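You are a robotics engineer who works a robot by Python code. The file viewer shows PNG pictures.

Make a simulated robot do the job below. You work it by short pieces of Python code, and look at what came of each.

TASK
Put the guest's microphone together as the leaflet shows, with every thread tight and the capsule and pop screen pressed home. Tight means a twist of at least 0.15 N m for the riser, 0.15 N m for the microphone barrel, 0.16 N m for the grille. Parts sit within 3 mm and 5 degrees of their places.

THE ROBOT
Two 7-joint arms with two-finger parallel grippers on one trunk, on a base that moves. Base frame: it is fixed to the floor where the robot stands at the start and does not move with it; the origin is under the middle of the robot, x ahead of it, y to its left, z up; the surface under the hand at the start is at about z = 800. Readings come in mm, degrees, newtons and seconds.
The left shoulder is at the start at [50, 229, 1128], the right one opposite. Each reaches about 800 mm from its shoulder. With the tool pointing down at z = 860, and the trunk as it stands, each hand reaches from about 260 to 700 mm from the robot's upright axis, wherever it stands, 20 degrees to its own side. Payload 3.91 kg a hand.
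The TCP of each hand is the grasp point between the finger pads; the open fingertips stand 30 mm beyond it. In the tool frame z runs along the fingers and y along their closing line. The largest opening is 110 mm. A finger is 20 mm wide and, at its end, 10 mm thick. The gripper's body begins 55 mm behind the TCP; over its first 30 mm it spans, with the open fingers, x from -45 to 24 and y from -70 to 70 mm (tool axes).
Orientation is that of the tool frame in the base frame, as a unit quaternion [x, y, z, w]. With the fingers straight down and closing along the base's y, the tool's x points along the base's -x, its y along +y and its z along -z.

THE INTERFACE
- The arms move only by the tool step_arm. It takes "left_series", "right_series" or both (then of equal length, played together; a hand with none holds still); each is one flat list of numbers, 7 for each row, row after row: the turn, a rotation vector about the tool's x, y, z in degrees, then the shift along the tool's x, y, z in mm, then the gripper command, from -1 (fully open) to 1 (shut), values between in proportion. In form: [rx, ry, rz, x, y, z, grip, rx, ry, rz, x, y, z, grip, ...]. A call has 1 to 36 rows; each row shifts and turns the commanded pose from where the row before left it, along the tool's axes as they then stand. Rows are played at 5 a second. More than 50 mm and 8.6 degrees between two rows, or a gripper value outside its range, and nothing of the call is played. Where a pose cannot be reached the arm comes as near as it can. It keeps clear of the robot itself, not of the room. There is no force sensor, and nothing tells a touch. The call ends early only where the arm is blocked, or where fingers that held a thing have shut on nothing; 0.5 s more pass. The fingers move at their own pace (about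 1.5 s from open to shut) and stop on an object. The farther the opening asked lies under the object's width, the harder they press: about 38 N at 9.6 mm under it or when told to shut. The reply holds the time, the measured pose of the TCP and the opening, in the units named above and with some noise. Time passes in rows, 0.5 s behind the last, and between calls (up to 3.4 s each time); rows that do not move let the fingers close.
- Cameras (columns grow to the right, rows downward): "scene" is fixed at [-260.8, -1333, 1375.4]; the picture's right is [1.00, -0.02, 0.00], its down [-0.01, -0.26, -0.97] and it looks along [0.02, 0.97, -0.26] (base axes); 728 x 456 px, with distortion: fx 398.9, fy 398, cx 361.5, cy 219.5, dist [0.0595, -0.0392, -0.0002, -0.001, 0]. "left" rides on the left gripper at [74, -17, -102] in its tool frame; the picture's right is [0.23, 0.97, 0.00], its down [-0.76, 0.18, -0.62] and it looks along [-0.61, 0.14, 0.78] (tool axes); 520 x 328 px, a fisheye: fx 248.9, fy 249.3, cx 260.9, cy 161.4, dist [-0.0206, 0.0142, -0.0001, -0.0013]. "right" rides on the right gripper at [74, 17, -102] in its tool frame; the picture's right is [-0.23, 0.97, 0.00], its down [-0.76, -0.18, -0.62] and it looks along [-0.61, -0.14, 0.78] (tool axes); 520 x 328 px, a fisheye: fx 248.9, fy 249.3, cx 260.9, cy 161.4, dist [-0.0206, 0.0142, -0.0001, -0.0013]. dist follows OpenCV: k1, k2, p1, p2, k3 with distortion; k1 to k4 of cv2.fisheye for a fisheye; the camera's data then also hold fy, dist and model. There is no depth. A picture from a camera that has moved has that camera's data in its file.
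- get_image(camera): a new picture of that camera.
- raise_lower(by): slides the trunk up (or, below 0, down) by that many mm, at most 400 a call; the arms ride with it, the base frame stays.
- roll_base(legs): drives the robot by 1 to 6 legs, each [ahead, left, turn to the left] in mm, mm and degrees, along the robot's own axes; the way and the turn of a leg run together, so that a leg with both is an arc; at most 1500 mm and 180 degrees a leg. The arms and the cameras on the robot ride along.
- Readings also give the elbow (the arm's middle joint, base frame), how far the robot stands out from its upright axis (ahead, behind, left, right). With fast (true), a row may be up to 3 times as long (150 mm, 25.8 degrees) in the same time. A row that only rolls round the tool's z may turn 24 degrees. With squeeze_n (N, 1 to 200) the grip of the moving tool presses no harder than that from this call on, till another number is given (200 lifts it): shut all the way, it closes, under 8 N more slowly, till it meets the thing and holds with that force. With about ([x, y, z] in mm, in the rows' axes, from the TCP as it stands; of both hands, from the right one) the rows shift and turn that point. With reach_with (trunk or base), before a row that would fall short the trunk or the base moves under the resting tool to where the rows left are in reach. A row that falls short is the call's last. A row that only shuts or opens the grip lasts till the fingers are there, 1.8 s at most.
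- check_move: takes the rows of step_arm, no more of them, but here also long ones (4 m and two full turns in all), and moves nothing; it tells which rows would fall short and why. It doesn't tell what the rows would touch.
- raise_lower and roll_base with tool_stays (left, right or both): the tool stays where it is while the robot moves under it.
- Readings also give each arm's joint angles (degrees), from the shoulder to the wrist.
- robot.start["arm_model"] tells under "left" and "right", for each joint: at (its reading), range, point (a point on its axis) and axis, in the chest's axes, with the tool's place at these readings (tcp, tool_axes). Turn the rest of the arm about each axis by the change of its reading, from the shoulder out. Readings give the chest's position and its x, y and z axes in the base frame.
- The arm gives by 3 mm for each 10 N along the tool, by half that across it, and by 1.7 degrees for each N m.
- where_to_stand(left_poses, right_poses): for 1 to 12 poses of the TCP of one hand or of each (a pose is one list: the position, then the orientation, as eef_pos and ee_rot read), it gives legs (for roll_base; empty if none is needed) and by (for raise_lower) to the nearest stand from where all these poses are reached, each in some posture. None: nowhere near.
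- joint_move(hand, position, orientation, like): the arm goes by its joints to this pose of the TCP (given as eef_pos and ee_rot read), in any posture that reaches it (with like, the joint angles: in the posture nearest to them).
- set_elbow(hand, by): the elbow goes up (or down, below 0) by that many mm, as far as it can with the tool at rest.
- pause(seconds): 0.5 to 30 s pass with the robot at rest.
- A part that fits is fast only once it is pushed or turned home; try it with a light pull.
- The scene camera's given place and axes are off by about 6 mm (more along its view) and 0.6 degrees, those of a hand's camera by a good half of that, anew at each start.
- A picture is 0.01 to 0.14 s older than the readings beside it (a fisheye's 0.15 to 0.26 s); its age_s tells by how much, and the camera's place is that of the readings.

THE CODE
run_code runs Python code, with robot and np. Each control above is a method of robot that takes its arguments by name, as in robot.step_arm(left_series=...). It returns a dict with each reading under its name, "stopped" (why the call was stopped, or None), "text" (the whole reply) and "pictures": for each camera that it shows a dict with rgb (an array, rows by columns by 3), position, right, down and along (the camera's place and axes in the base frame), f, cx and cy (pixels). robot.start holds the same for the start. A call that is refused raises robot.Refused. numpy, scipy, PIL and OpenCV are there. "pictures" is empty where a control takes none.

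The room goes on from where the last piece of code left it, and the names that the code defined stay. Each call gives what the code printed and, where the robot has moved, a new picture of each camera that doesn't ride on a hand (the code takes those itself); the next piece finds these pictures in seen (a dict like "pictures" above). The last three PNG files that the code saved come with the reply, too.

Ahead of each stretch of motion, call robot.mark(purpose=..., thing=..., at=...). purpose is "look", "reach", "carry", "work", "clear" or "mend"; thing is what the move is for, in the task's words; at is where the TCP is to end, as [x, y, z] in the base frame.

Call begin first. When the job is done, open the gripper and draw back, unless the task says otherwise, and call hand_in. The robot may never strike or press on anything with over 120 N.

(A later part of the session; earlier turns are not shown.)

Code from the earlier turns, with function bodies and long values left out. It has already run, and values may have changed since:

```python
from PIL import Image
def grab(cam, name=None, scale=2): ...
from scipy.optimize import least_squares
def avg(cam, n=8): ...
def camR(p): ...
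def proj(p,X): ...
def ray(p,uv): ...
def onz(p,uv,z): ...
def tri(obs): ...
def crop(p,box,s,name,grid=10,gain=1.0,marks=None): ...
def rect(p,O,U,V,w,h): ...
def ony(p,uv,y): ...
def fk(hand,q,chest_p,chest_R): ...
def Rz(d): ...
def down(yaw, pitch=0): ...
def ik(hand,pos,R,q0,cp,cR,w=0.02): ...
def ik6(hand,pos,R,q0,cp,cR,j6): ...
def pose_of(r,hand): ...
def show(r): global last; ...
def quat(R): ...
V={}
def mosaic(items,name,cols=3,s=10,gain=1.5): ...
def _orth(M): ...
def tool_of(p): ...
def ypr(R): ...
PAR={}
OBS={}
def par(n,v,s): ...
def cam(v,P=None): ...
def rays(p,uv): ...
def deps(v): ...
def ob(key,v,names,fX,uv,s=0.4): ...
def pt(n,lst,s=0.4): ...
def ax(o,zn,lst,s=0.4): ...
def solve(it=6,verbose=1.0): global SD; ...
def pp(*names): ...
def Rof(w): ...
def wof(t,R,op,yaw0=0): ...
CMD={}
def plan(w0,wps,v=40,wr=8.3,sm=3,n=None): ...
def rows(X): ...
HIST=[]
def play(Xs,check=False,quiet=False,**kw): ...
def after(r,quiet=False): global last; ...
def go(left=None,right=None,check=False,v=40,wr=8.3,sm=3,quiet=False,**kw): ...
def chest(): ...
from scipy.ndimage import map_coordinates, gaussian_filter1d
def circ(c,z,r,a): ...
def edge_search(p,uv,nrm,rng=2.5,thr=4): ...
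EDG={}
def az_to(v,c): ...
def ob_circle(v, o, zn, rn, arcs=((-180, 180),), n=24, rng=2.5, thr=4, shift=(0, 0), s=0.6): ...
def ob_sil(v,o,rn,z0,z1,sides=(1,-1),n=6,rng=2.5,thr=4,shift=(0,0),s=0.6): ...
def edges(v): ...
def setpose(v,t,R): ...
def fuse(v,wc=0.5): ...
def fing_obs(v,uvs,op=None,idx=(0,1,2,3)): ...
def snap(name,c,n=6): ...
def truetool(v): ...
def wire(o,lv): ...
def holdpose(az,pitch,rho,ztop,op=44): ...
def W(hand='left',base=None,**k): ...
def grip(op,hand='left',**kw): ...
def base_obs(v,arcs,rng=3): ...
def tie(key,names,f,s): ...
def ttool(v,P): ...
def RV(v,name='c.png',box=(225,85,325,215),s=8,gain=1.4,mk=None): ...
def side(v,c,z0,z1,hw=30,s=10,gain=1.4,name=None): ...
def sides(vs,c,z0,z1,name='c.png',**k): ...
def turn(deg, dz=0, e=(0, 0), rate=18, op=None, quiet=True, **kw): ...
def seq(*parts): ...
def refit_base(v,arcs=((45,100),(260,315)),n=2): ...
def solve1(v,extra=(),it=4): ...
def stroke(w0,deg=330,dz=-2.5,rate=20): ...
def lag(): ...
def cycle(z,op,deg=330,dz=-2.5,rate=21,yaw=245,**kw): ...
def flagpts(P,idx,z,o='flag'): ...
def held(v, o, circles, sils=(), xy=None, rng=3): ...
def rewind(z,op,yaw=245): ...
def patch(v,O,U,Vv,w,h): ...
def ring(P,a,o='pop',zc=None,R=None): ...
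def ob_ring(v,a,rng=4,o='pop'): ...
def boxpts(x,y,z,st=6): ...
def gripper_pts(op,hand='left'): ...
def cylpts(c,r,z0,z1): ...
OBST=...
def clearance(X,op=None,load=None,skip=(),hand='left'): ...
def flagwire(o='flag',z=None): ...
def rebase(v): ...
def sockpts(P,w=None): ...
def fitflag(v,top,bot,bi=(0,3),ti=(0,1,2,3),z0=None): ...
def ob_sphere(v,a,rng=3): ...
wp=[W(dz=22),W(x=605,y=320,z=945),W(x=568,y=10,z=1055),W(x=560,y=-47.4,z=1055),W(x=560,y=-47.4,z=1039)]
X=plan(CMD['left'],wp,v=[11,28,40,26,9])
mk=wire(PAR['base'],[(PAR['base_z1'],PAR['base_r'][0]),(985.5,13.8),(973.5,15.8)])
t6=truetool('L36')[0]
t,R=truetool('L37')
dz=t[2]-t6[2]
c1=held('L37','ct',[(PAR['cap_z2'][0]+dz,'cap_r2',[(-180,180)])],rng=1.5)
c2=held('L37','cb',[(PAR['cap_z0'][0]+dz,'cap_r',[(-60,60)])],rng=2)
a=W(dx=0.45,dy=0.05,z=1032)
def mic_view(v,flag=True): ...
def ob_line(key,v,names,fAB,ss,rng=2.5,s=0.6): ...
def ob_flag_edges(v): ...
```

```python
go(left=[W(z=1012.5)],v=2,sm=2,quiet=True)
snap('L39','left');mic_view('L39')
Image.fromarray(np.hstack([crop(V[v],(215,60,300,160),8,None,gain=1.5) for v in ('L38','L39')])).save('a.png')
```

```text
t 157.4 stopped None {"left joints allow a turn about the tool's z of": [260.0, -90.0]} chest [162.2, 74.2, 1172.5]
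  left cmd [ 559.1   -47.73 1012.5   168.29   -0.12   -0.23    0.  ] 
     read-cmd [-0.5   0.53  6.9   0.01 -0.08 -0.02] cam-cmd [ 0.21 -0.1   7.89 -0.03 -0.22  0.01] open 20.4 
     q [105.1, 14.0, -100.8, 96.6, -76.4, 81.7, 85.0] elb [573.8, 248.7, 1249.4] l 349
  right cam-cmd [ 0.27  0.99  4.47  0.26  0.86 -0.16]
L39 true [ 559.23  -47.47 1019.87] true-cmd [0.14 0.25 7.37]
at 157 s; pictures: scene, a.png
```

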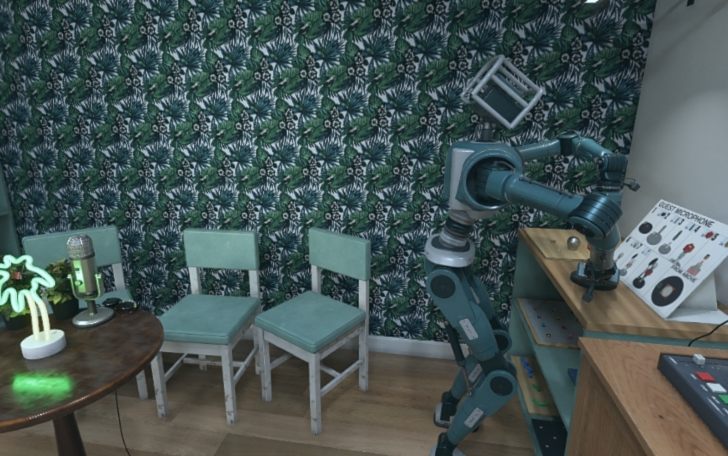

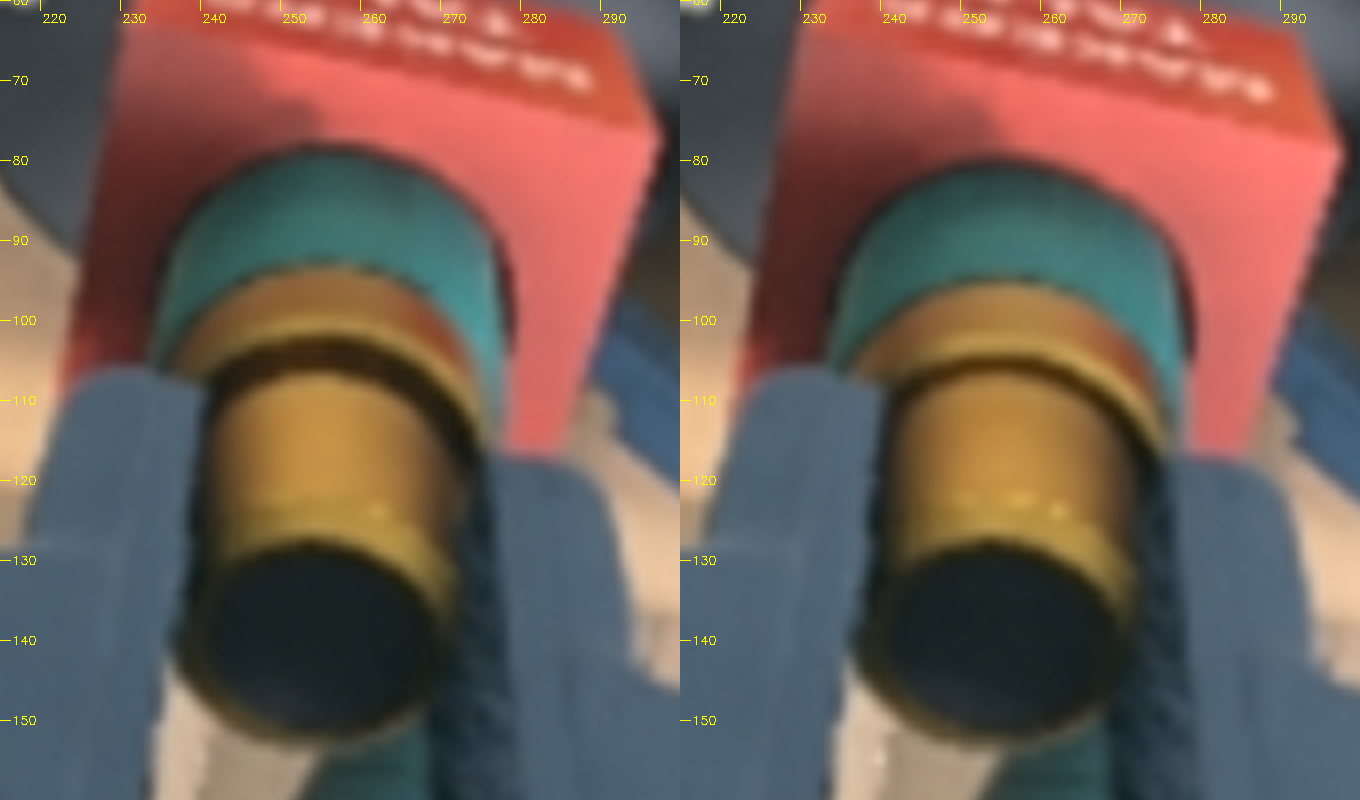

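```python
go(left=[W(z=1010)],v=2,sm=1,quiet=True)
snap('L40','left');mic_view('L40')
go(left=[W(z=1021.6)],v=3,sm=2,quiet=True)
snap('L41','left');mic_view('L41')
Image.fromarray(np.hstack([crop(V[v],(225,70,290,160),8,None,gain=1.5) for v in ('L39','L40','L41')])).save('a.png')
def shift(va,vb,box):
    x0,y0,x1,y1=box; A=V[va]['rgb'].astype(float);B=V[vb]['rgb'].astype(float); gy,gx=np.mgrid[y0:y1,x0:x1]
    def F(s):
        b=np.stack([map_coordinates(B[...,c],[gy+s[1],gx+s[0]],order=3) for c in range(3)],-1); return (b*s[2]-A[y0:y1,x0:x1]).ravel()
    return least_squares(F,[0.01,0.01,1.],diff_step=None).x[:2]
for v in ('L38','L40','L41'): print(v,'barrel',shift('L39',v,(238,74,274,99)),'capsule',shift('L39',v,(243,122,267,135)))
```

```text
t 158.1 stopped None {"left joints allow a turn about the tool's z of": [250.0, -90.0]} chest [161.7, 74.4, 1172.4]
  left cmd [ 559.1   -47.73 1010.    168.29   -0.12   -0.23    0.  ] 
     read-cmd [-0.2   0.23  9.3   0.01  0.03 -0.01] cam-cmd [ 0.48 -0.33 10.39 -0.04 -0.16  0.06] open 20.4 
     q [105.0, 14.0, -100.7, 96.4, -76.4, 81.8, 84.8] elb [574.9, 249.2, 1247.6] l 350
  right cam-cmd [ 0.56  0.39  5.06  0.26  0.98 -0.24]
L40 true [ 559.47  -47.57 1020.1 ] true-cmd [ 0.37  0.16 10.1 ]
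t 159.5 stopped None {"left joints allow a turn about the tool's z of": [250.0, -90.0]} chest [162.7, 74.1, 1172.3]
  left cmd [ 559.1   -47.73 1021.6   168.29   -0.12   -0.23    0.  ] 
     read-cmd [-0.7   0.73  1.7   0.01  0.04 -0.12] cam-cmd [-0.15 -1.05  3.13  0.01 -0.18 -0.03] open 20.4 
     q [105.4, 13.9, -100.4, 96.4, -76.0, 82.2, 84.9] elb [573.2, 249.9, 1249.3] l 351
  right cam-cmd [-0.52  0.8   5.6   0.26  0.86 -0.24]
L41 true [ 559.84  -47.73 1021.86] true-cmd [ 0.74 -0.01  0.26]
L38 barrel [ 0.69 -1.71] capsule [ 0.04 -0.01]
L40 barrel [-0.03  0.02] capsule [-0.07  0.  ]
L41 barrel [-0.16 -0.05] capsule [-0.04 -0.01]
at 160 s; pictures: scene, a.png
```

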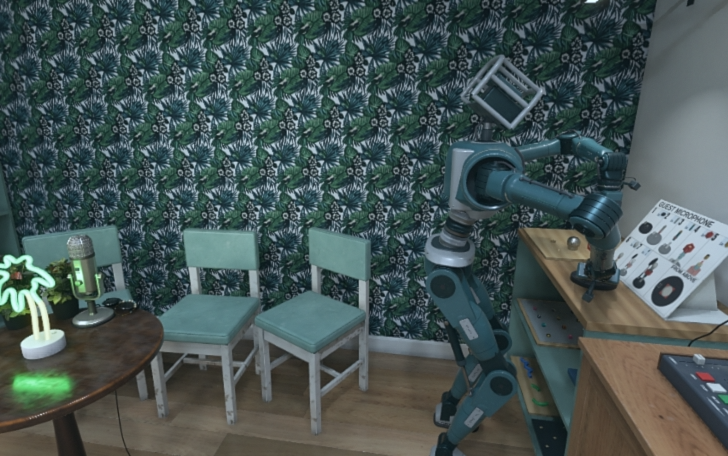

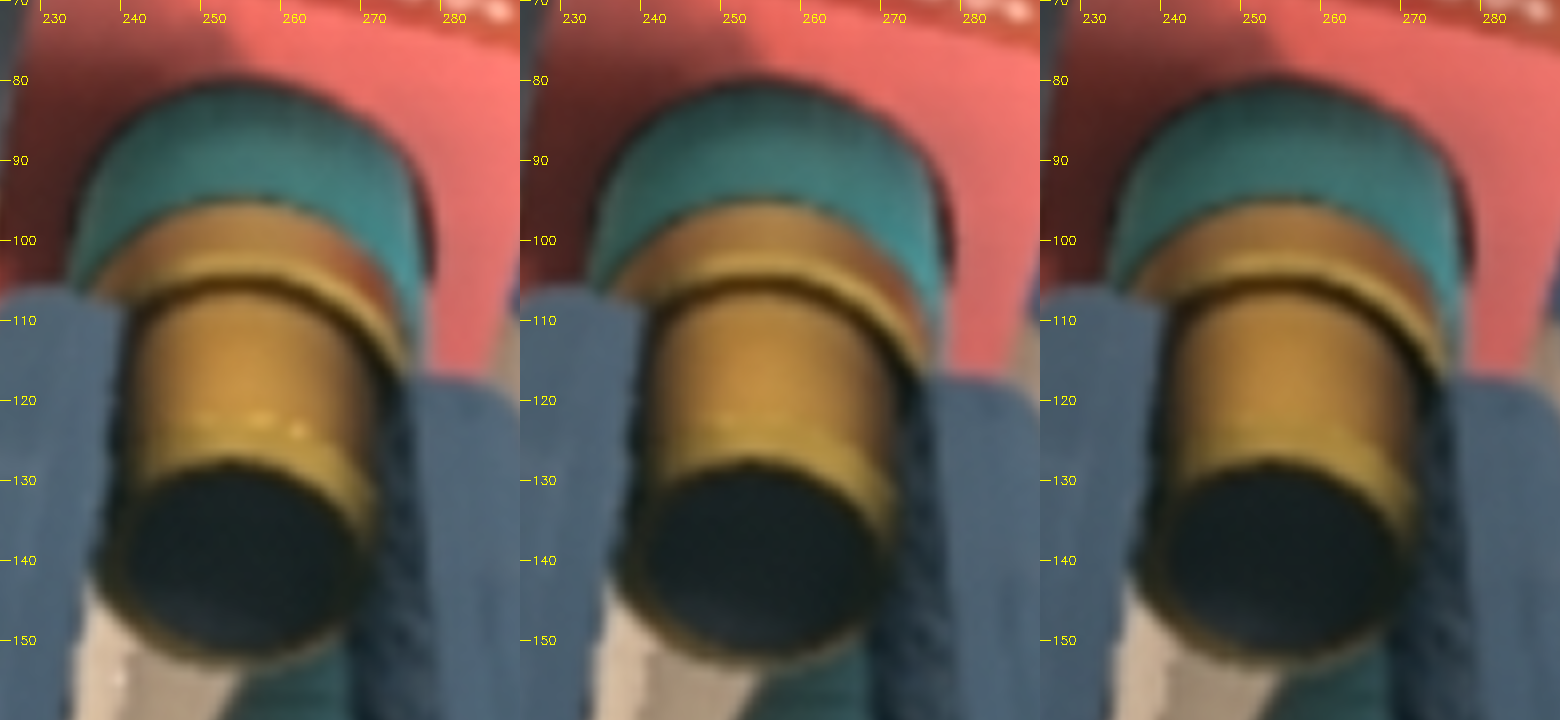

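```python
snap('R41','right'); snap('S41','scene')
Image.fromarray(np.vstack([crop(V[v],(160,45,380,140),6,None,gain=1.5) for v in ('R36','R41')])).save('a.png')
print('base rim',shift('R36','R41',(170,55,360,100)),'leaflet',shift('R36','R41',(60,130,170,190)),'wall',shift('R36','R41',(370,110,450,170)),'riser top',shift('R36','R41',(265,185,310,205)))
print('L base',shift('L39','L41',(195,5,320,60)),'L leaflet',shift('L39','L41',(400,10,480,80)),'L desk edge',shift('L39','L41',(40,80,190,130)))
for x in HIST[-8:]: print(x[0],x[1],x[3],x[4])
```

```text
base rim [-0.66 -0.35] leaflet [-0.31  0.04] wall [-0.06  0.01] riser top [-0.1   0.05]
L base [-0.06 -0.15] L leaflet [ 0.24 -0.06] L desk edge [ 0.34 -0.38]
left 156.3 [ 558.4   -47.2  1022.4   168.29   -0.09   -0.24   20.4 ] [ 559.55  -47.98 1023.01  168.36   -0.26   -0.19   20.4 ]
right 156.3 [ 524.   -112.5   843.1    60.17   59.1    -0.04   43.  ] [ 521.68 -111.99  842.28   60.27   58.89   -0.13   43.  ]
left 157.4 [ 558.6   -47.2  1019.4   168.29   -0.2    -0.25   20.4 ] [ 559.3   -47.82 1020.39  168.26   -0.34   -0.22   20.4 ]
right 157.4 [ 523.8  -112.5   843.1    60.05   58.83    0.04   43.  ] [ 521.54 -111.93  842.3    60.26   58.86   -0.16   43.  ]
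left 158.1 [ 558.9   -47.5  1019.3   168.29   -0.09   -0.24   20.4 ] [ 559.58  -48.05 1020.39  168.24   -0.28   -0.18   20.4 ]
right 158.1 [ 524.4  -114.3   842.1    60.05   58.83    0.04   43.  ] [ 521.84 -112.53  842.9    60.26   58.98   -0.24   43.  ]
left 159.5 [ 558.4   -47.   1023.3   168.29   -0.08   -0.35   20.4 ] [ 558.95  -48.77 1024.73  168.29   -0.3    -0.27   20.4 ]
right 159.5 [ 524.2  -113.4   842.2    60.05   58.83    0.04   43.  ] [ 520.76 -112.12  843.44   60.26   58.86   -0.24   43.  ]
at 160 s; pictures: a.png
```

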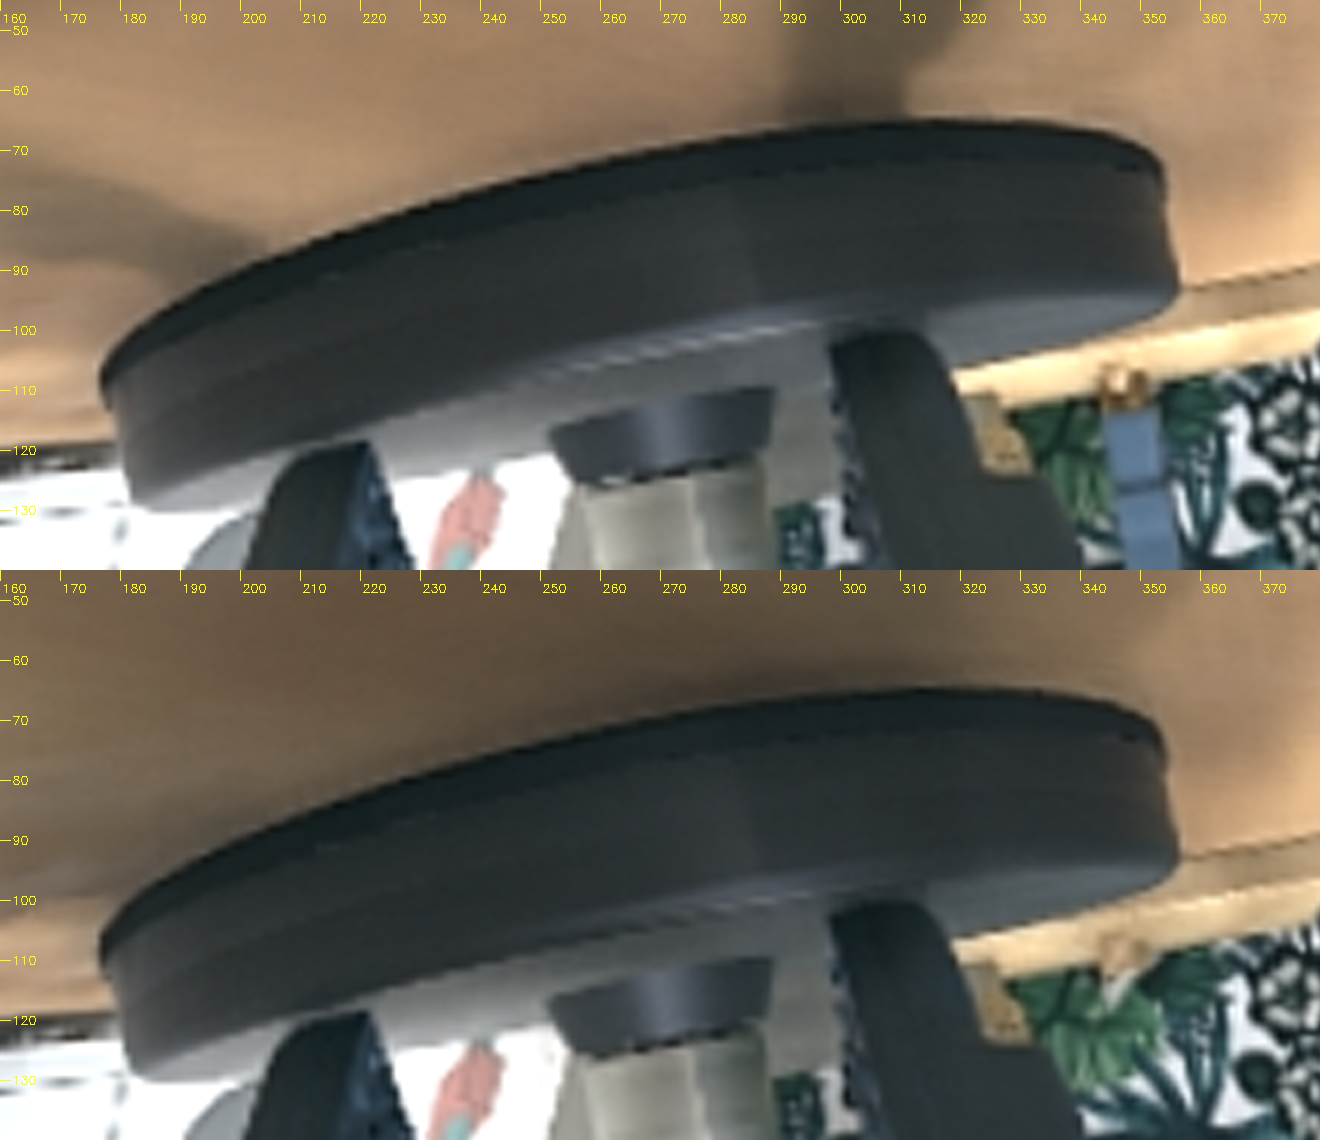

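```python
go(left=[W(dz=1.6)],v=2,sm=1,quiet=True)
snap('L42','left')
print('barrel',shift('L39','L42',(238,74,274,99)),'capsule',shift('L39','L42',(243,122,267,135)),'leaflet',shift('L39','L42',(400,10,480,80)))
```

```text
t 160.0 stopped None {"left joints allow a turn about the tool's z of": [250.0, -90.0]} chest [162.7, 74.0, 1172.3]
  left cmd [ 559.1   -47.73 1023.2   168.29   -0.12   -0.23    0.  ] 
     read-cmd [ 0.3  -0.57  1.1   0.01  0.16 -0.11] cam-cmd [ 0.98 -1.04  2.23 -0.11 -0.04  0.02] open 20.4 
     q [105.4, 14.0, -100.3, 96.3, -75.8, 82.3, 84.7] elb [571.6, 247.6, 1251.3] l 348
  right cam-cmd [-0.52  0.8   5.64  0.26  0.88 -0.24]
barrel [ 0.21 -1.6 ] capsule [-0.02 -0.01] leaflet [-1.41 -0.62]
at 160 s; pictures: scene
```

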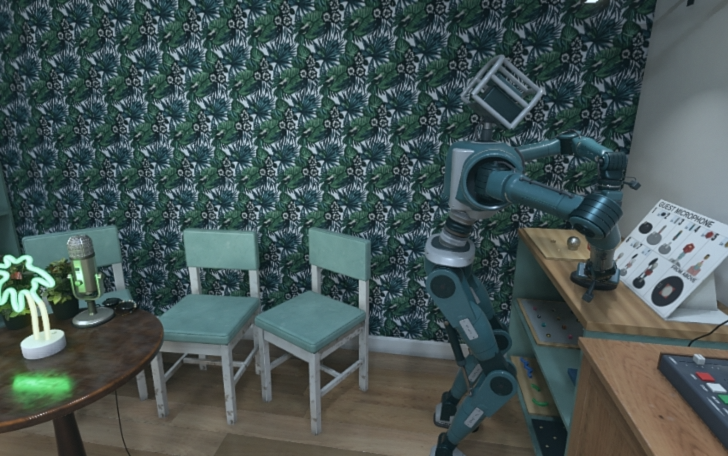

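```python
snap('L43','left'); mic_view('L43'); print('barrel',shift('L39','L43',(238,74,274,99)),'age',V['L43']['age_s'])
robot.mark(purpose='mend',thing='capsule',at=[559.2,-47.6,1036])
go(left=[W(dz=11.5)],v=4,sm=2,quiet=True)
snap('L44','left'); t=mic_view('L44'); print('capsule',shift('L37','L44',(243,122,267,135)))
Image.fromarray(np.hstack([crop(V[v],(225,60,290,160),8,None,gain=1.5) for v in ('L37','L43','L44')])).save('a.png')
```

```text
L43 true [ 559.84  -47.92 1024.25] true-cmd [ 0.74 -0.2   1.05]
barrel [ 0.2 -1.6] age 0.214
t 161.6 stopped None {"left joints allow a turn about the tool's z of": [250.0, -90.0]} chest [161.3, 73.5, 1172.9]
  left cmd [ 559.1   -47.73 1034.7   168.29   -0.12   -0.23    0.  ] 
     read-cmd [ 0.9  -0.67  1.8   0.01  0.03 -0.01] cam-cmd [ 0.9  -0.9   2.39  0.01  0.02 -0.02] open 20.4 
     q [106.4, 14.0, -99.5, 95.9, -74.8, 83.4, 84.4] elb [574.9, 250.3, 1254.3] l 351
  right cam-cmd [-0.44  0.81  5.59  0.27  0.91 -0.23]
L44 true [ 559.95  -47.4  1036.81] true-cmd [0.85 0.33 2.11]
capsule [ 0.01 -0.01]
at 162 s; pictures: scene, a.png
```

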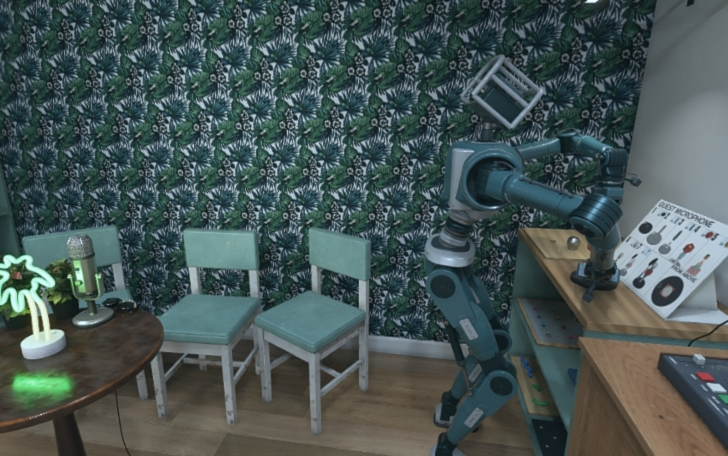

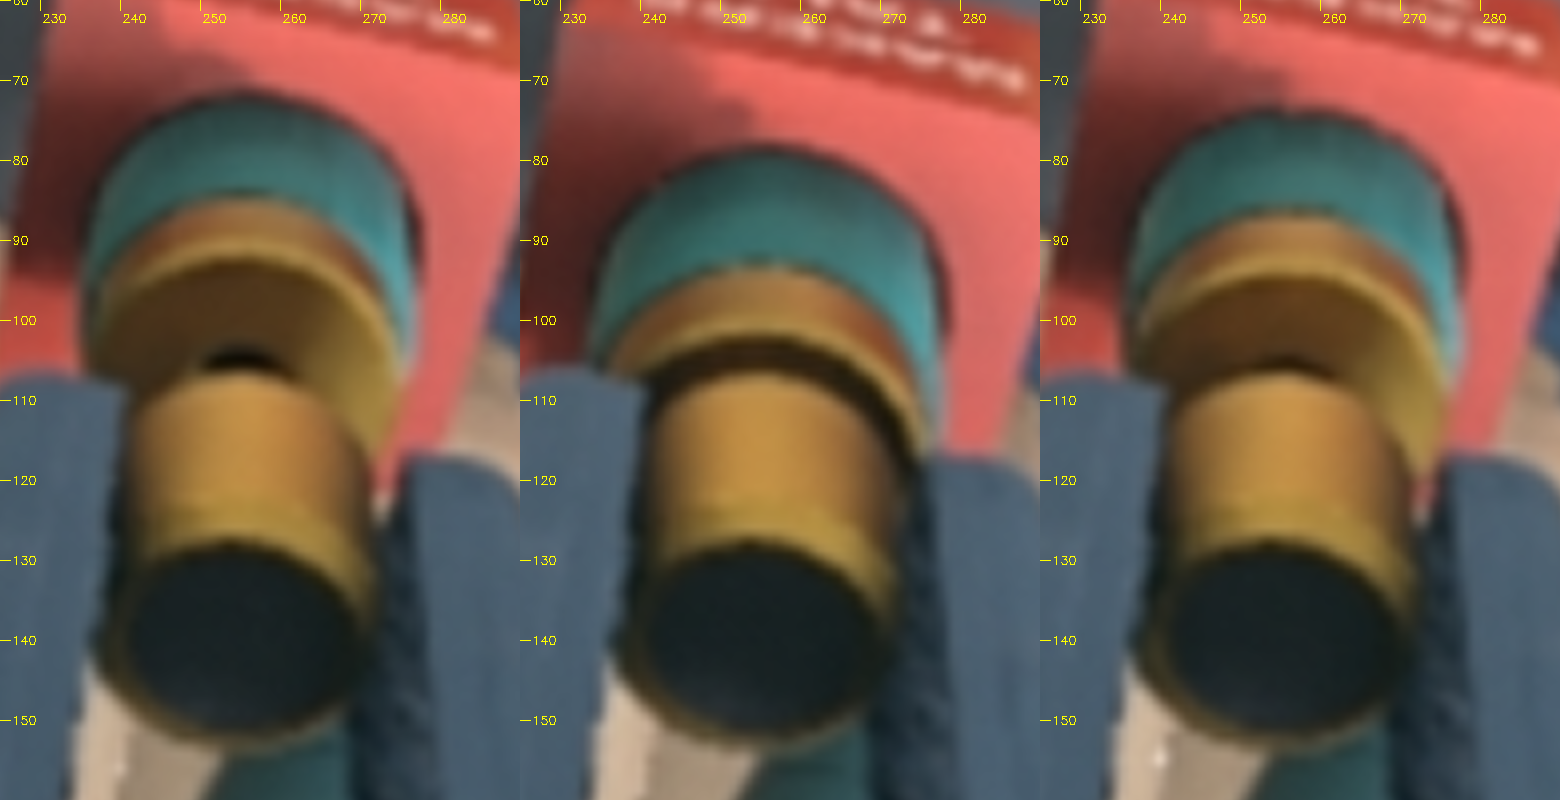

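```python
rebase('L44')
def go(left=None,right=None,check=False,v=40,wr=8.3,sm=3,quiet=True,hold=1,**kw):
    Ws={h:w for h,w in (('left',left),('right',right)) if w is not None}
    n=max(len(plan(CMD[h],w,v,wr,sm))-1 for h,w in Ws.items())
    return play({h:held_end(plan(CMD[h],w,v,wr,sm,n),hold) for h,w in Ws.items()},check,quiet,**kw)
def held_end(X,n=1): return np.vstack([X]+[X[-1:]]*n)
robot.mark(purpose='work',thing='capsule',at=[559.3,-47.5,1020])
a=W(x=559.3,y=-47.55,z=1032)
go(left=[a,W(base=a,z=1022),W(base=a,z=1010)],v=[3,4,2.5],sm=2,hold=2)
snap('L45','left')
def capchk(v): print(v,'barrel',shift('L39',v,(238,74,274,99)),'capsule',shift('L39',v,(243,122,267,135)))
capchk('L45')
go(left=[W(z=1017)],v=3,sm=2,hold=1)
snap('L46','left');capchk('L46')
```

```text
rebase [ 0.85  0.33  2.11 -0.    0.04 -0.02]
t 164.1 stopped None {"left joints allow a turn about the tool's z of": [250.0, -90.0]} chest [160.7, 74.9, 1173.1]
  left cmd [ 559.3   -47.55 1010.    168.28   -0.09   -0.25    0.  ] 
     read-cmd [-0.5  -0.15  9.6   0.12 -0.36  0.09] cam-cmd [ 0.17 -0.73 10.88  0.15 -0.37  0.14] open 20.4 
     q [104.8, 13.9, -100.6, 96.4, -76.7, 81.9, 85.0] elb [576.1, 247.5, 1247.2] l 349
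  right cam-cmd [-0.82  0.4   4.14  0.16  0.89 -0.11]
L45 barrel [-0.06  0.16] capsule [-0.05 -0.02]
t 165.2 stopped None {"left joints allow a turn about the tool's z of": [250.0, -90.0]} chest [161.7, 74.1, 1172.4]
  left cmd [ 559.3   -47.55 1017.    168.28   -0.09   -0.25    0.  ] 
     read-cmd [-0.4  -0.25  2.6   0.12 -0.23 -0.01] cam-cmd [ 0.31 -0.79  4.    0.14 -0.27  0.09] open 20.4 
     q [104.9, 13.9, -100.5, 96.5, -76.6, 82.0, 85.1] elb [573.8, 251.7, 1246.6] l 352
  right cam-cmd [-0.49  0.25  4.06  0.18  0.9  -0.09]
L46 barrel [-0.11  0.14] capsule [-0.08 -0.01]
at 165 s; pictures: scene
```

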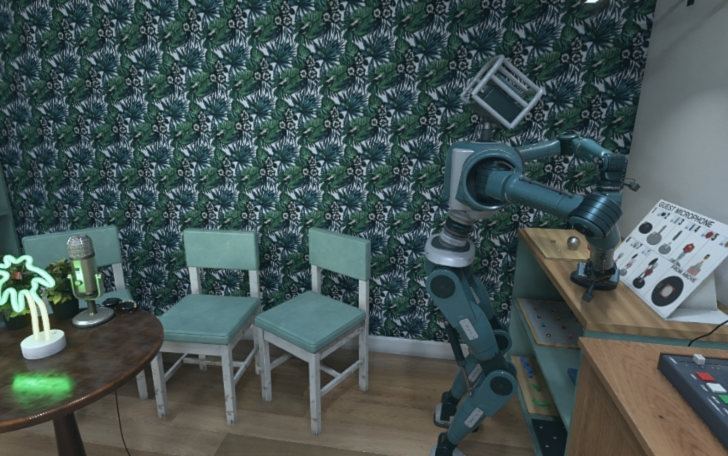

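```python
X=seq(np.array([CMD['left'],W(dz=0.4),W(dz=0.8),W(dz=1.0),W(dz=1.2)]),plan(W(dz=1.2),[W(dz=9)],v=1.6,sm=2))
play({'left':held_end(X,1)},quiet=True,squeeze_n=2.5)
snap('L47','left')
Image.fromarray(np.hstack([crop(V[v],(225,60,290,160),8,None,gain=1.5) for v in ('L43','L46','L47')])).save('a.png')
capchk('L47')
```

```text
t 167.5 stopped None {"left joints allow a turn about the tool's z of": [250.0, -90.0]} chest [162.0, 73.8, 1172.5]
  left cmd [ 559.3   -47.55 1026.    168.28   -0.09   -0.25    0.  ] 
     read-cmd [ 0.3  -0.55 -2.5   0.12 -0.22 -0.12] cam-cmd [-1.08 -1.53 -2.2   0.   -0.07 -0.09] open 21.8 
     q [105.2, 13.8, -100.3, 96.4, -76.1, 82.5, 85.0] elb [573.9, 247.0, 1248.9] l 348
  right cam-cmd [1.7  0.76 3.33 0.1  0.9  0.01]
L47 barrel [ 0.56 -1.44] capsule [-0.11 -2.62]
at 168 s; pictures: scene, a.png
```

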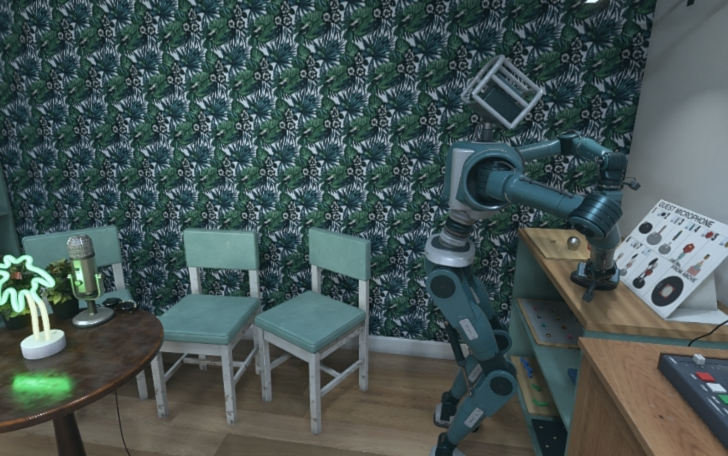

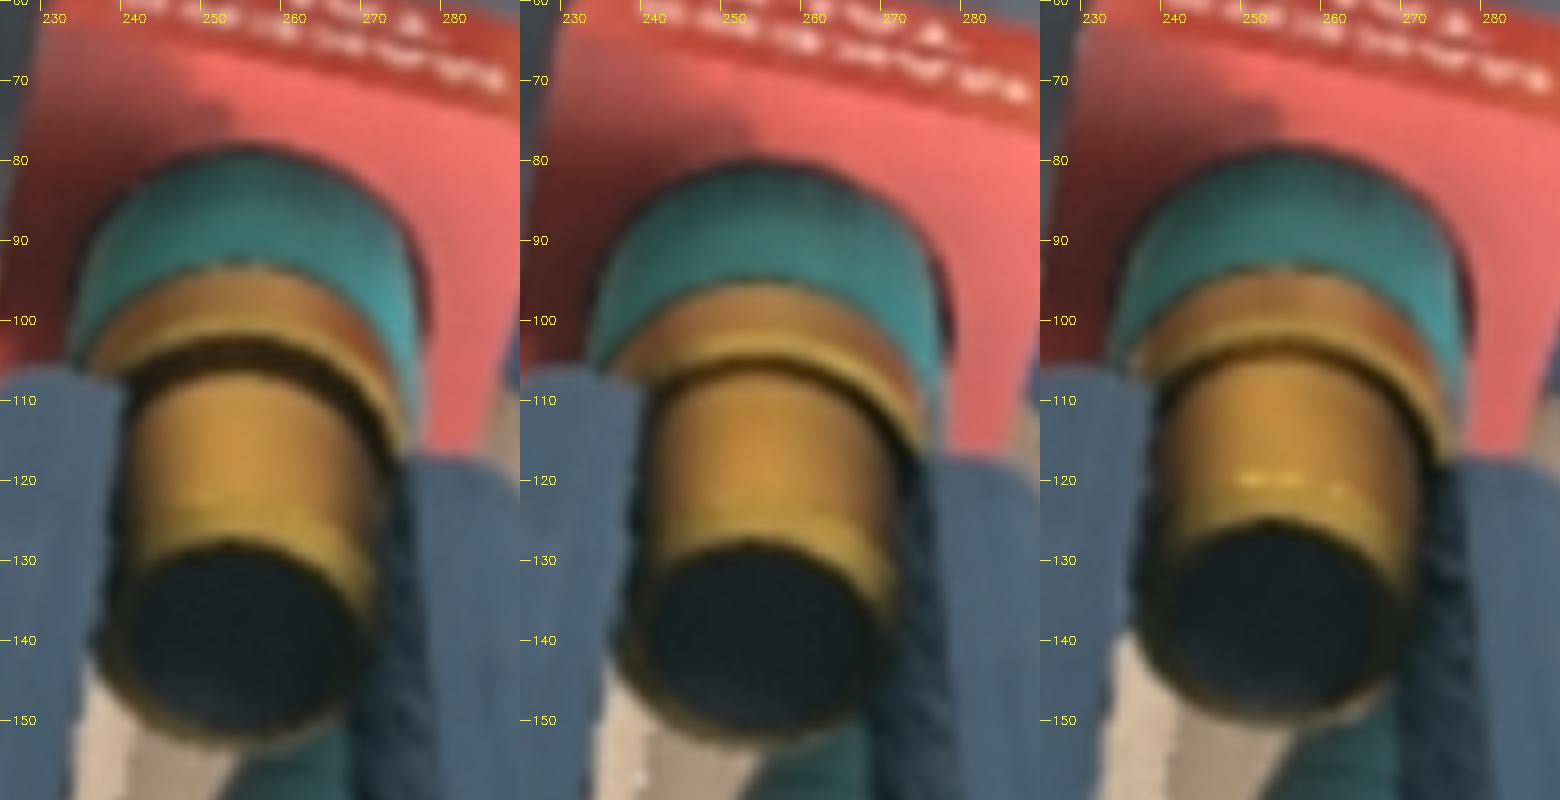

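```python
del OBST['caps']; OBST['mic']=np.vstack([OBST['mic'],cylpts(PAR['base'],11,985,1009)])
robot.mark(purpose='clear',thing='capsule',at=[559.3,-47.5,1060])
grip(40,squeeze_n=12)
snap('L48','left'); mic_view('L48')
c=PAR['grille_c']; print(c)
robot.mark(purpose='reach',thing='grille',at=[c[0],c[1],915])
B=W(pitch=0,roll=0)
wp=[W(z=1062,op=50),W(base=B,x=590,y=60,z=1050,op=65,yaw=178),W(base=B,x=c[0]-4,y=c[1]-12,z=950,op=72,yaw=200),W(base=B,x=c[0],y=c[1],z=915,op=72,yaw=203)]
X=plan(CMD['left'],wp,v=[20,36,38,20]); clearance(X)
play({'left':held_end(X)},quiet=True)
snap('L49','left');deps('L49');snap('R49','right')
for it in range(3):
    ob_sphere('L49',np.arange(-130,131,10.),rng=5 if it==0 else 2.5); solve1('L49')
solve(2,9);pp('grille_c','gr_r','v_L49')
crop(V['L49'],(190,40,320,150),7,'a.png',gain=1.2,marks=edges('L49'))
sides(['R3','S0'],c,800,880,hw=40,s=7)
```

```text
t 168.1 stopped None {"left joints allow a turn about the tool's z of": [250.0, -90.0]} chest [161.6, 73.5, 1172.6]
  left cmd [ 559.3   -47.55 1026.    168.28   -0.09   -0.25   40.  ] 
     read-cmd [-0.7  -2.05 -1.1   0.01 -0.11 -0.11] cam-cmd [-0.8  -2.69  0.87  0.01 -0.16 -0.13] open 39.6 
     q [105.4, 13.7, -100.1, 96.2, -76.0, 82.6, 85.0] elb [573.9, 247.0, 1248.9] l 348
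  right cam-cmd [1.5  0.55 3.3  0.1  0.93 0.  ]
L48 true [ 558.61  -49.55 1025.64] true-cmd [-0.69 -2.   -0.36]
[651.46 260.67 842.78]
15 rows {'leaflet': (999, 0), 'pop': (999, 0), 'grille': (20.0, 15), 'mic': (9.0, 0), 'wall': (260.2, 15)}
t 171.6 stopped None {"left joints allow a turn about the tool's z of": [250.0, -80.0]} chest [161.6, 73.5, 1172.2]
  left cmd [651.46 260.67 915.   203.     0.     0.    72.  ] 
     read-cmd [-1.06 -1.07 -1.    0.07  0.16  0.2 ] cam-cmd [-0.66 -2.21 -0.94  0.05  0.17  0.15] open 71.3 
     q [98.4, 65.3, -113.2, 109.8, -91.8, 74.0, 83.6] elb [493.3, 500.3, 1183.8] l 582
  right cam-cmd [1.5  0.55 3.34 0.1  0.95 0.  ]
grille_c [651.35 260.6  842.78] +- [0.27 0.28 0.59]
gr_r [24.65] +- [0.1]
v_L49 [ 0.29 -0.8   0.09 -0.03 -0.01 -0.  ] +- [0.33 0.36 0.58 0.07 0.07 0.07]
at 172 s; pictures: scene, a.png, c.png
```

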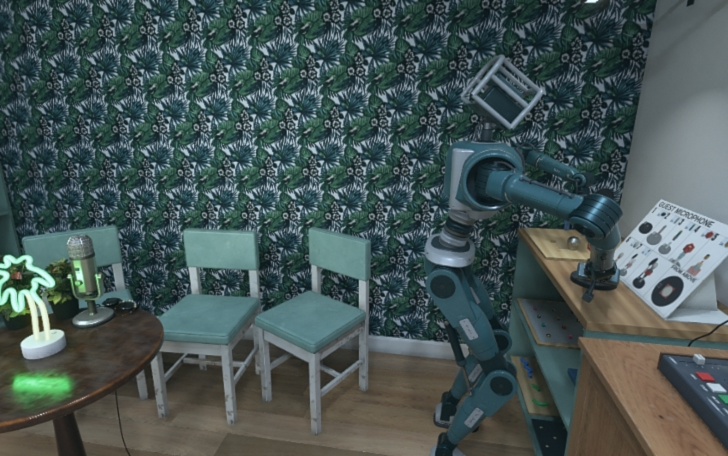

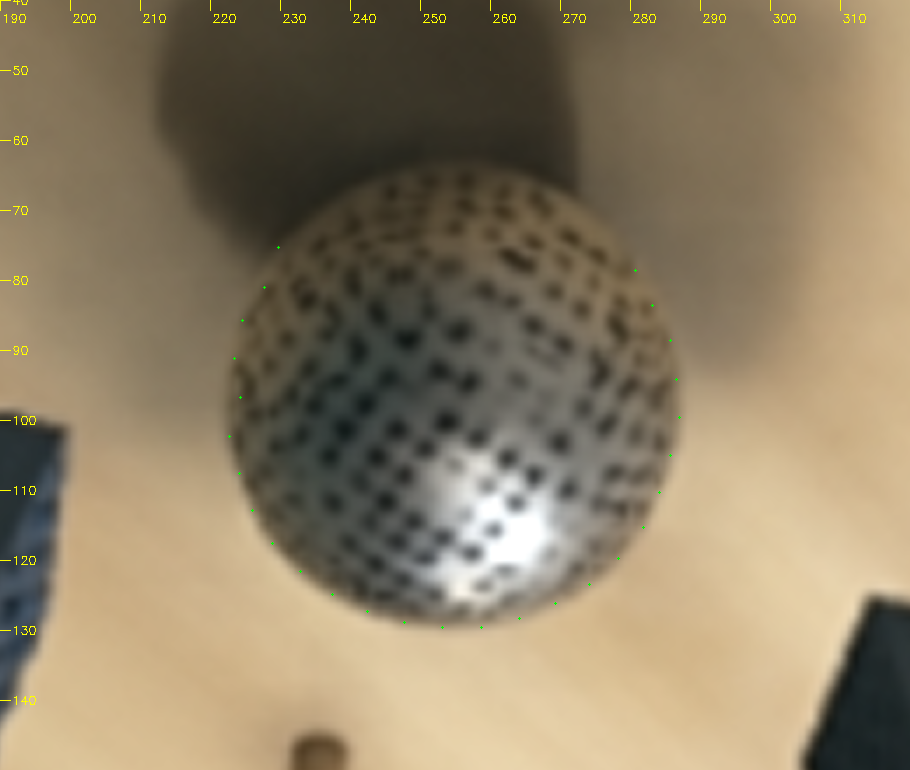

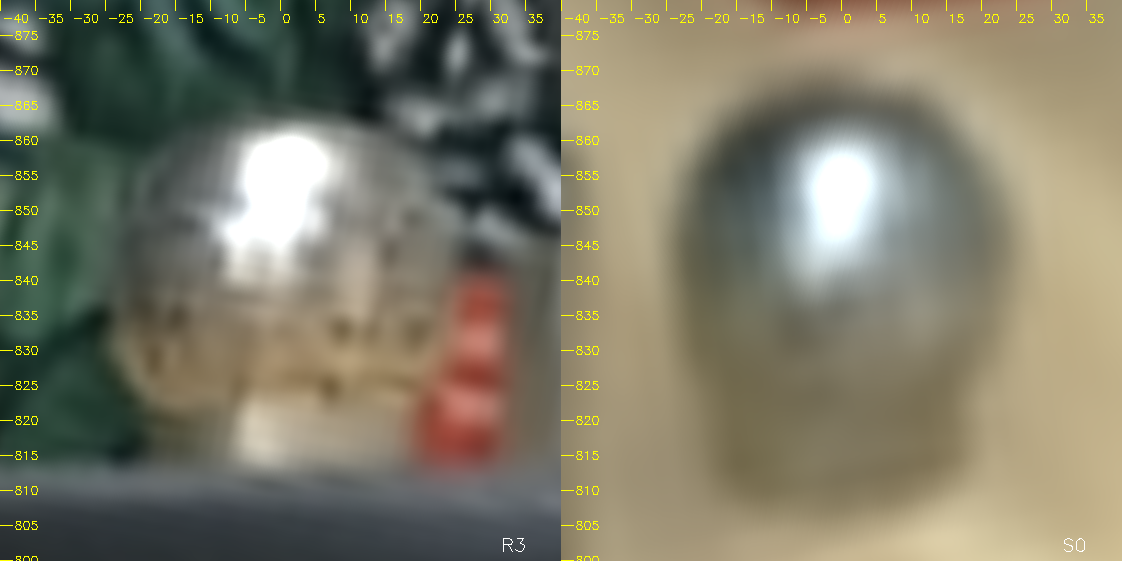

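```python
for k in [k for k in OBS if k[0] in ('grille_sph','grille_c')]: del OBS[k]
par('gr',[651.3,260.6],5);par('gr_dz',0,0.001);par('gr_shape',[24.6,828,843,21,2.0],np.array([1,3,4,4,.4]))
def gr_profile(P):
    r,z0,z1,h,e=P['gr_shape']; a=np.radians(np.linspace(0,90,40))
    return np.r_[19,r,r*np.abs(np.cos(a))**(2/e)],np.r_[812,z0,z1+h*np.sin(a)**(2/e)]
def gr_hull(v,o='gr'):
    rr,zz=gr_profile(PAR); X=np.vstack([circ(PAR[o],z+PAR[o+'_dz'][0],r,np.arange(0,360,3.)) for r,z in zip(rr,zz)]); return proj(cam(v),X)
def ob_gr(v,a,rng=2.5,o='gr'):
    p=cam(v); U=gr_hull(v,o); c=np.r_[PAR[o],840+PAR[o+'_dz'][0]]; up=proj(p,c+[0,0,5])-proj(p,c); a=np.radians(a)+np.arctan2(up[1],up[0])
    n=np.stack([np.cos(a),np.sin(a)],1); uv=U[np.argmax(U@n.T,0)]; E=[];T=[]
    for u,nn in zip(uv,n):
        if u[1]<5 or u[0]<5: continue
        e=edge_search(V[v],[u],[nn],rng,3)
        if len(e): E.append(e[0]);T.append(nn)
    E=np.array(E);Nn=np.array(T);T=np.stack([-Nn[:,1],Nn[:,0]],1); EDG[(v,'gr','','')]=E; D=np.linalg.norm(c-p['position'])
    def f(P):
        p=cam(v,P); r0=rays(p,E); N=np.cross(r0,rays(p,E+T)); N/=np.linalg.norm(N,axis=1)[:,None]; N*=np.sign((N*(rays(p,E+Nn)-r0)).sum(1))[:,None]
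        rr,zz=gr_profile(P); h=(np.outer(np.hypot(N[:,0],N[:,1]),rr)+np.outer(N[:,2],zz+P[o+'_dz'][0])).max(1)+N[:,:2]@P[o]-N@p['position']
        return h*p['f']/D/0.6
    OBS[(o+':hull',v)]=(deps(v)+[o,o+'_dz','gr_shape'],f,0.6)
full=np.arange(-180,180,10.)
for it in range(3):
    ob_gr('L49',full);ob_gr('L2',full[::2]);ob_gr('L3',np.arange(-70,71,10.))
    for v in ('L34','L35','L36'): ob_gr(v,np.arange(-120,121,10.))
    ob_gr('R3',np.arange(-100,101,20.),rng=1.5);ob_gr('L1',np.arange(-100,20,15.))
    solve(2,9)
pp('gr','gr_shape','v_L49','m_left','base')
mosaic([(v,gr_hull(v).mean(0),h,[EDG[(v,'gr','','')]]) for v,h in (('L49',45),('L34',50),('L35',55),('R3',16))],'b.png',4,gain=1.2)
rebase('L49')
robot.mark(purpose='reach',thing='grille',at=[*PAR['gr'],848])
go(left=[W(x=PAR['gr'][0],y=PAR['gr'][1],z=848,pitch=0,roll=0,op=66,yaw=210)],v=17)
snap('L50','left');deps('L50')
for it in range(3):
    ob_gr('L50',np.r_[-180:-120:10,-70:80:10,120:180:10],rng=4 if it==0 else 2.5); solve1('L50')
t,R=truetool('L50');print('true',t,'gr in tool',R.T@(np.r_[PAR['gr'],836]-t),'world',PAR['gr']-t[:2])
crop(V['L50'],(170,70,340,215),6,'a.png',gain=1.3,marks=edges('L50'))
```

```text
gr [651.21 260.34] +- [0.26 0.28]
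gr_shape [ 24.3  833.74 843.49  20.38   2.4 ] +- [0.13 1.09 1.75 1.4  0.26]
v_L49 [ 0.44 -0.52  0.54 -0.01 -0.02 -0.01] +- [0.33 0.36 0.53 0.07 0.07 0.07]
m_left [ 3.5   0.58 -4.57 -0.26 -0.12  0.2 ] +- [0.19 0.3  0.4  0.06 0.05 0.04]
base [559.76 -47.26] +- [0.18 0.18]
rebase [-0.61 -1.69 -1.74  0.07  0.15  0.2 ]
t 173.3 stopped None {"left joints allow a turn about the tool's z of": [260.0, -80.0]} chest [162.3, 74.3, 1172.1]
  left cmd [651.21 260.34 848.   210.     0.     0.    66.  ] 
     read-cmd [-0.01  0.86 -0.8  -0.09  0.08 -0.14] cam-cmd [ 0.83 -0.16  0.5  -0.13  0.11 -0.15] open 65.0 
     q [91.6, 62.0, -117.3, 105.3, -96.4, 65.0, 90.9] elb [504.2, 489.2, 1166.0] l 573
  right cam-cmd [1.49 0.66 3.35 0.11 0.95 0.  ]
true [651.51 261.24 847.32] gr in tool [-0.69  0.67 11.32] world [-0.3  -0.91]
at 173 s; pictures: scene, b.png, a.png
```

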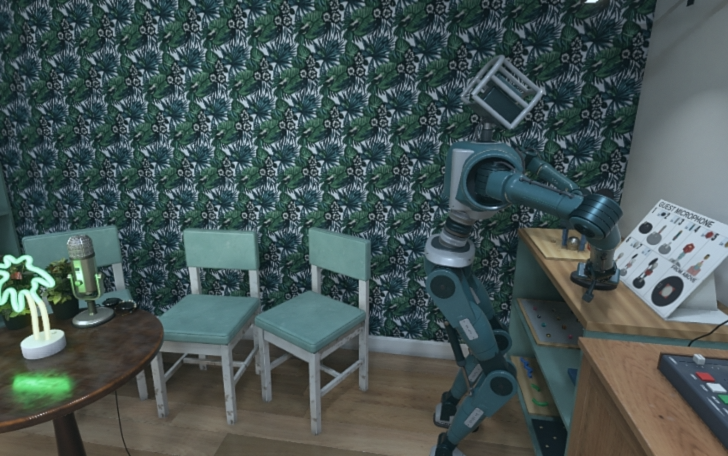

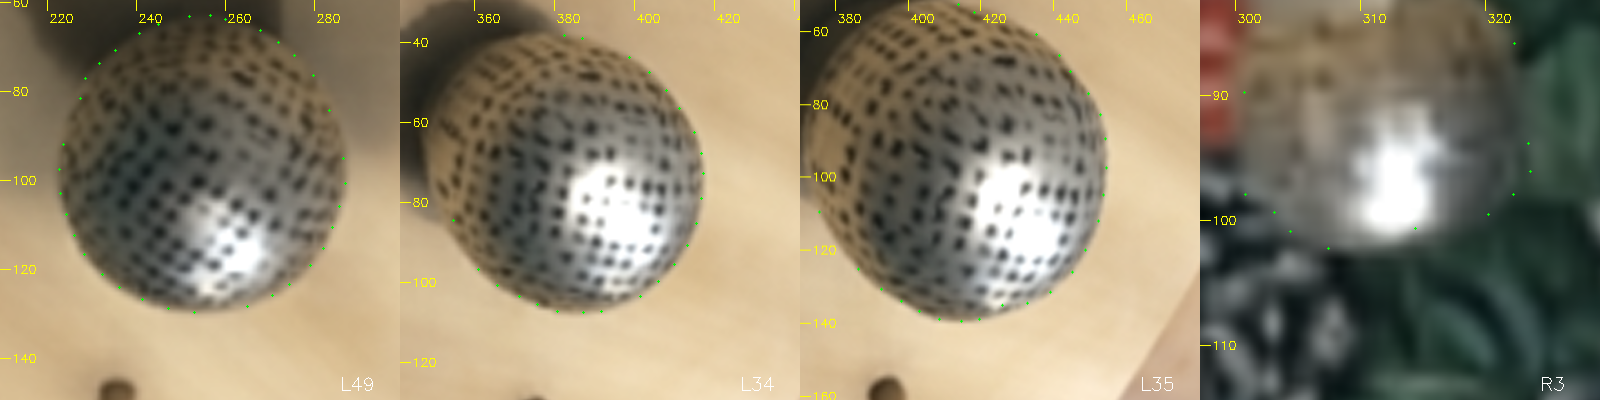

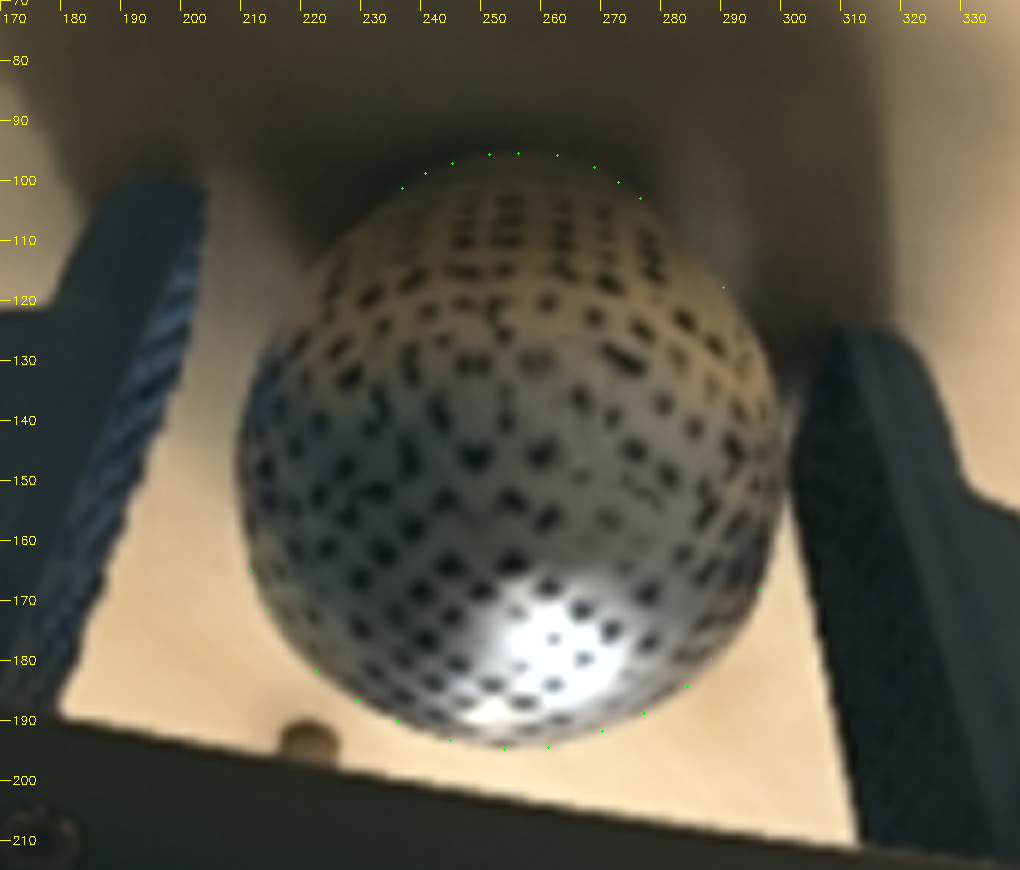

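```python
rebase('L50')
play({'left':np.array([CMD['left'],W(dx=-0.3,dy=-0.85,op=60),W(dx=-0.3,dy=-0.85,op=0)])},quiet=True,squeeze_n=12)
snap('L51','left')
assert 44<last['left_opening']<52
robot.mark(purpose='carry',thing='grille',at=[559.7,-47.3,1052])
B=W(pitch=0,roll=0)
wp=[W(dz=24),W(base=B,x=642,y=235,z=945,yaw=218),W(base=B,x=572,y=0,z=1068,yaw=242),W(base=B,x=559.8,y=-47.3,z=1068,yaw=245),W(base=B,x=559.8,y=-47.3,z=1052,yaw=245)]
X=plan(CMD['left'],wp,v=[11,28,36,24,9]); clearance(X,op=49,load=cylpts([0,0],24,-15,36),skip=('grille',))
play({'left':held_end(X)},quiet=True)
snap('L52','left');deps('L52');snap('S52','scene')
mk=wire(PAR['base'],[(PAR['base_z1'],PAR['base_r'][0]),(987,13.8),(975,15.8)])
Image.fromarray(np.hstack([crop(V['L51'],(190,0,330,215),5,None,gain=1.3),crop(V['L52'],(190,0,330,215),5,None,gain=1.3,marks=[proj(cam('L52'),np.vstack([mk,flagwire('mf',954.2)]))])])).save('a.png')
```

```text
rebase [ 0.3   0.91 -0.68 -0.1   0.08 -0.15]
t 174.9 stopped None {"left joints allow a turn about the tool's z of": [260.0, -80.0]} chest [162.4, 74.3, 1172.0]
  left cmd [651.21 260.39 847.32 209.9    0.08  -0.15   0.  ] 
     read-cmd [-0.31  0.71  0.18 -0.1  -0.05  0.26] cam-cmd [ 1.14  0.14  1.94 -0.19 -0.06  0.24] open 49.7 
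     q [91.6, 62.1, -117.3, 105.7, -96.7, 64.9, 91.1] elb [506.3, 486.5, 1166.3] l 571
  right cam-cmd [1.49 0.66 3.34 0.11 0.95 0.  ]
19 rows {'leaflet': (999, 0), 'pop': (999, 0), 'mic': (7.1, 19), 'wall': (253.9, 0)}
t 179.2 stopped None {"left joints allow a turn about the tool's z of": [330.0, -50.0]} chest [162.4, 74.3, 1172.6]
  left cmd [ 559.8  -47.3 1052.   245.     0.     0.     0. ] 
     read-cmd [ 0.7  -0.1   0.1  -0.07  0.09  0.35] cam-cmd [-0.54 -0.57  1.99 -0.23  0.07  0.31] open 49.7 
     q [109.9, 14.1, -100.6, 95.7, -71.5, 82.8, 160.0] elb [568.9, 251.6, 1274.6] l 351
  right cam-cmd [1.59 0.66 3.35 0.11 0.95 0.  ]
at 179 s; pictures: scene, a.png
```

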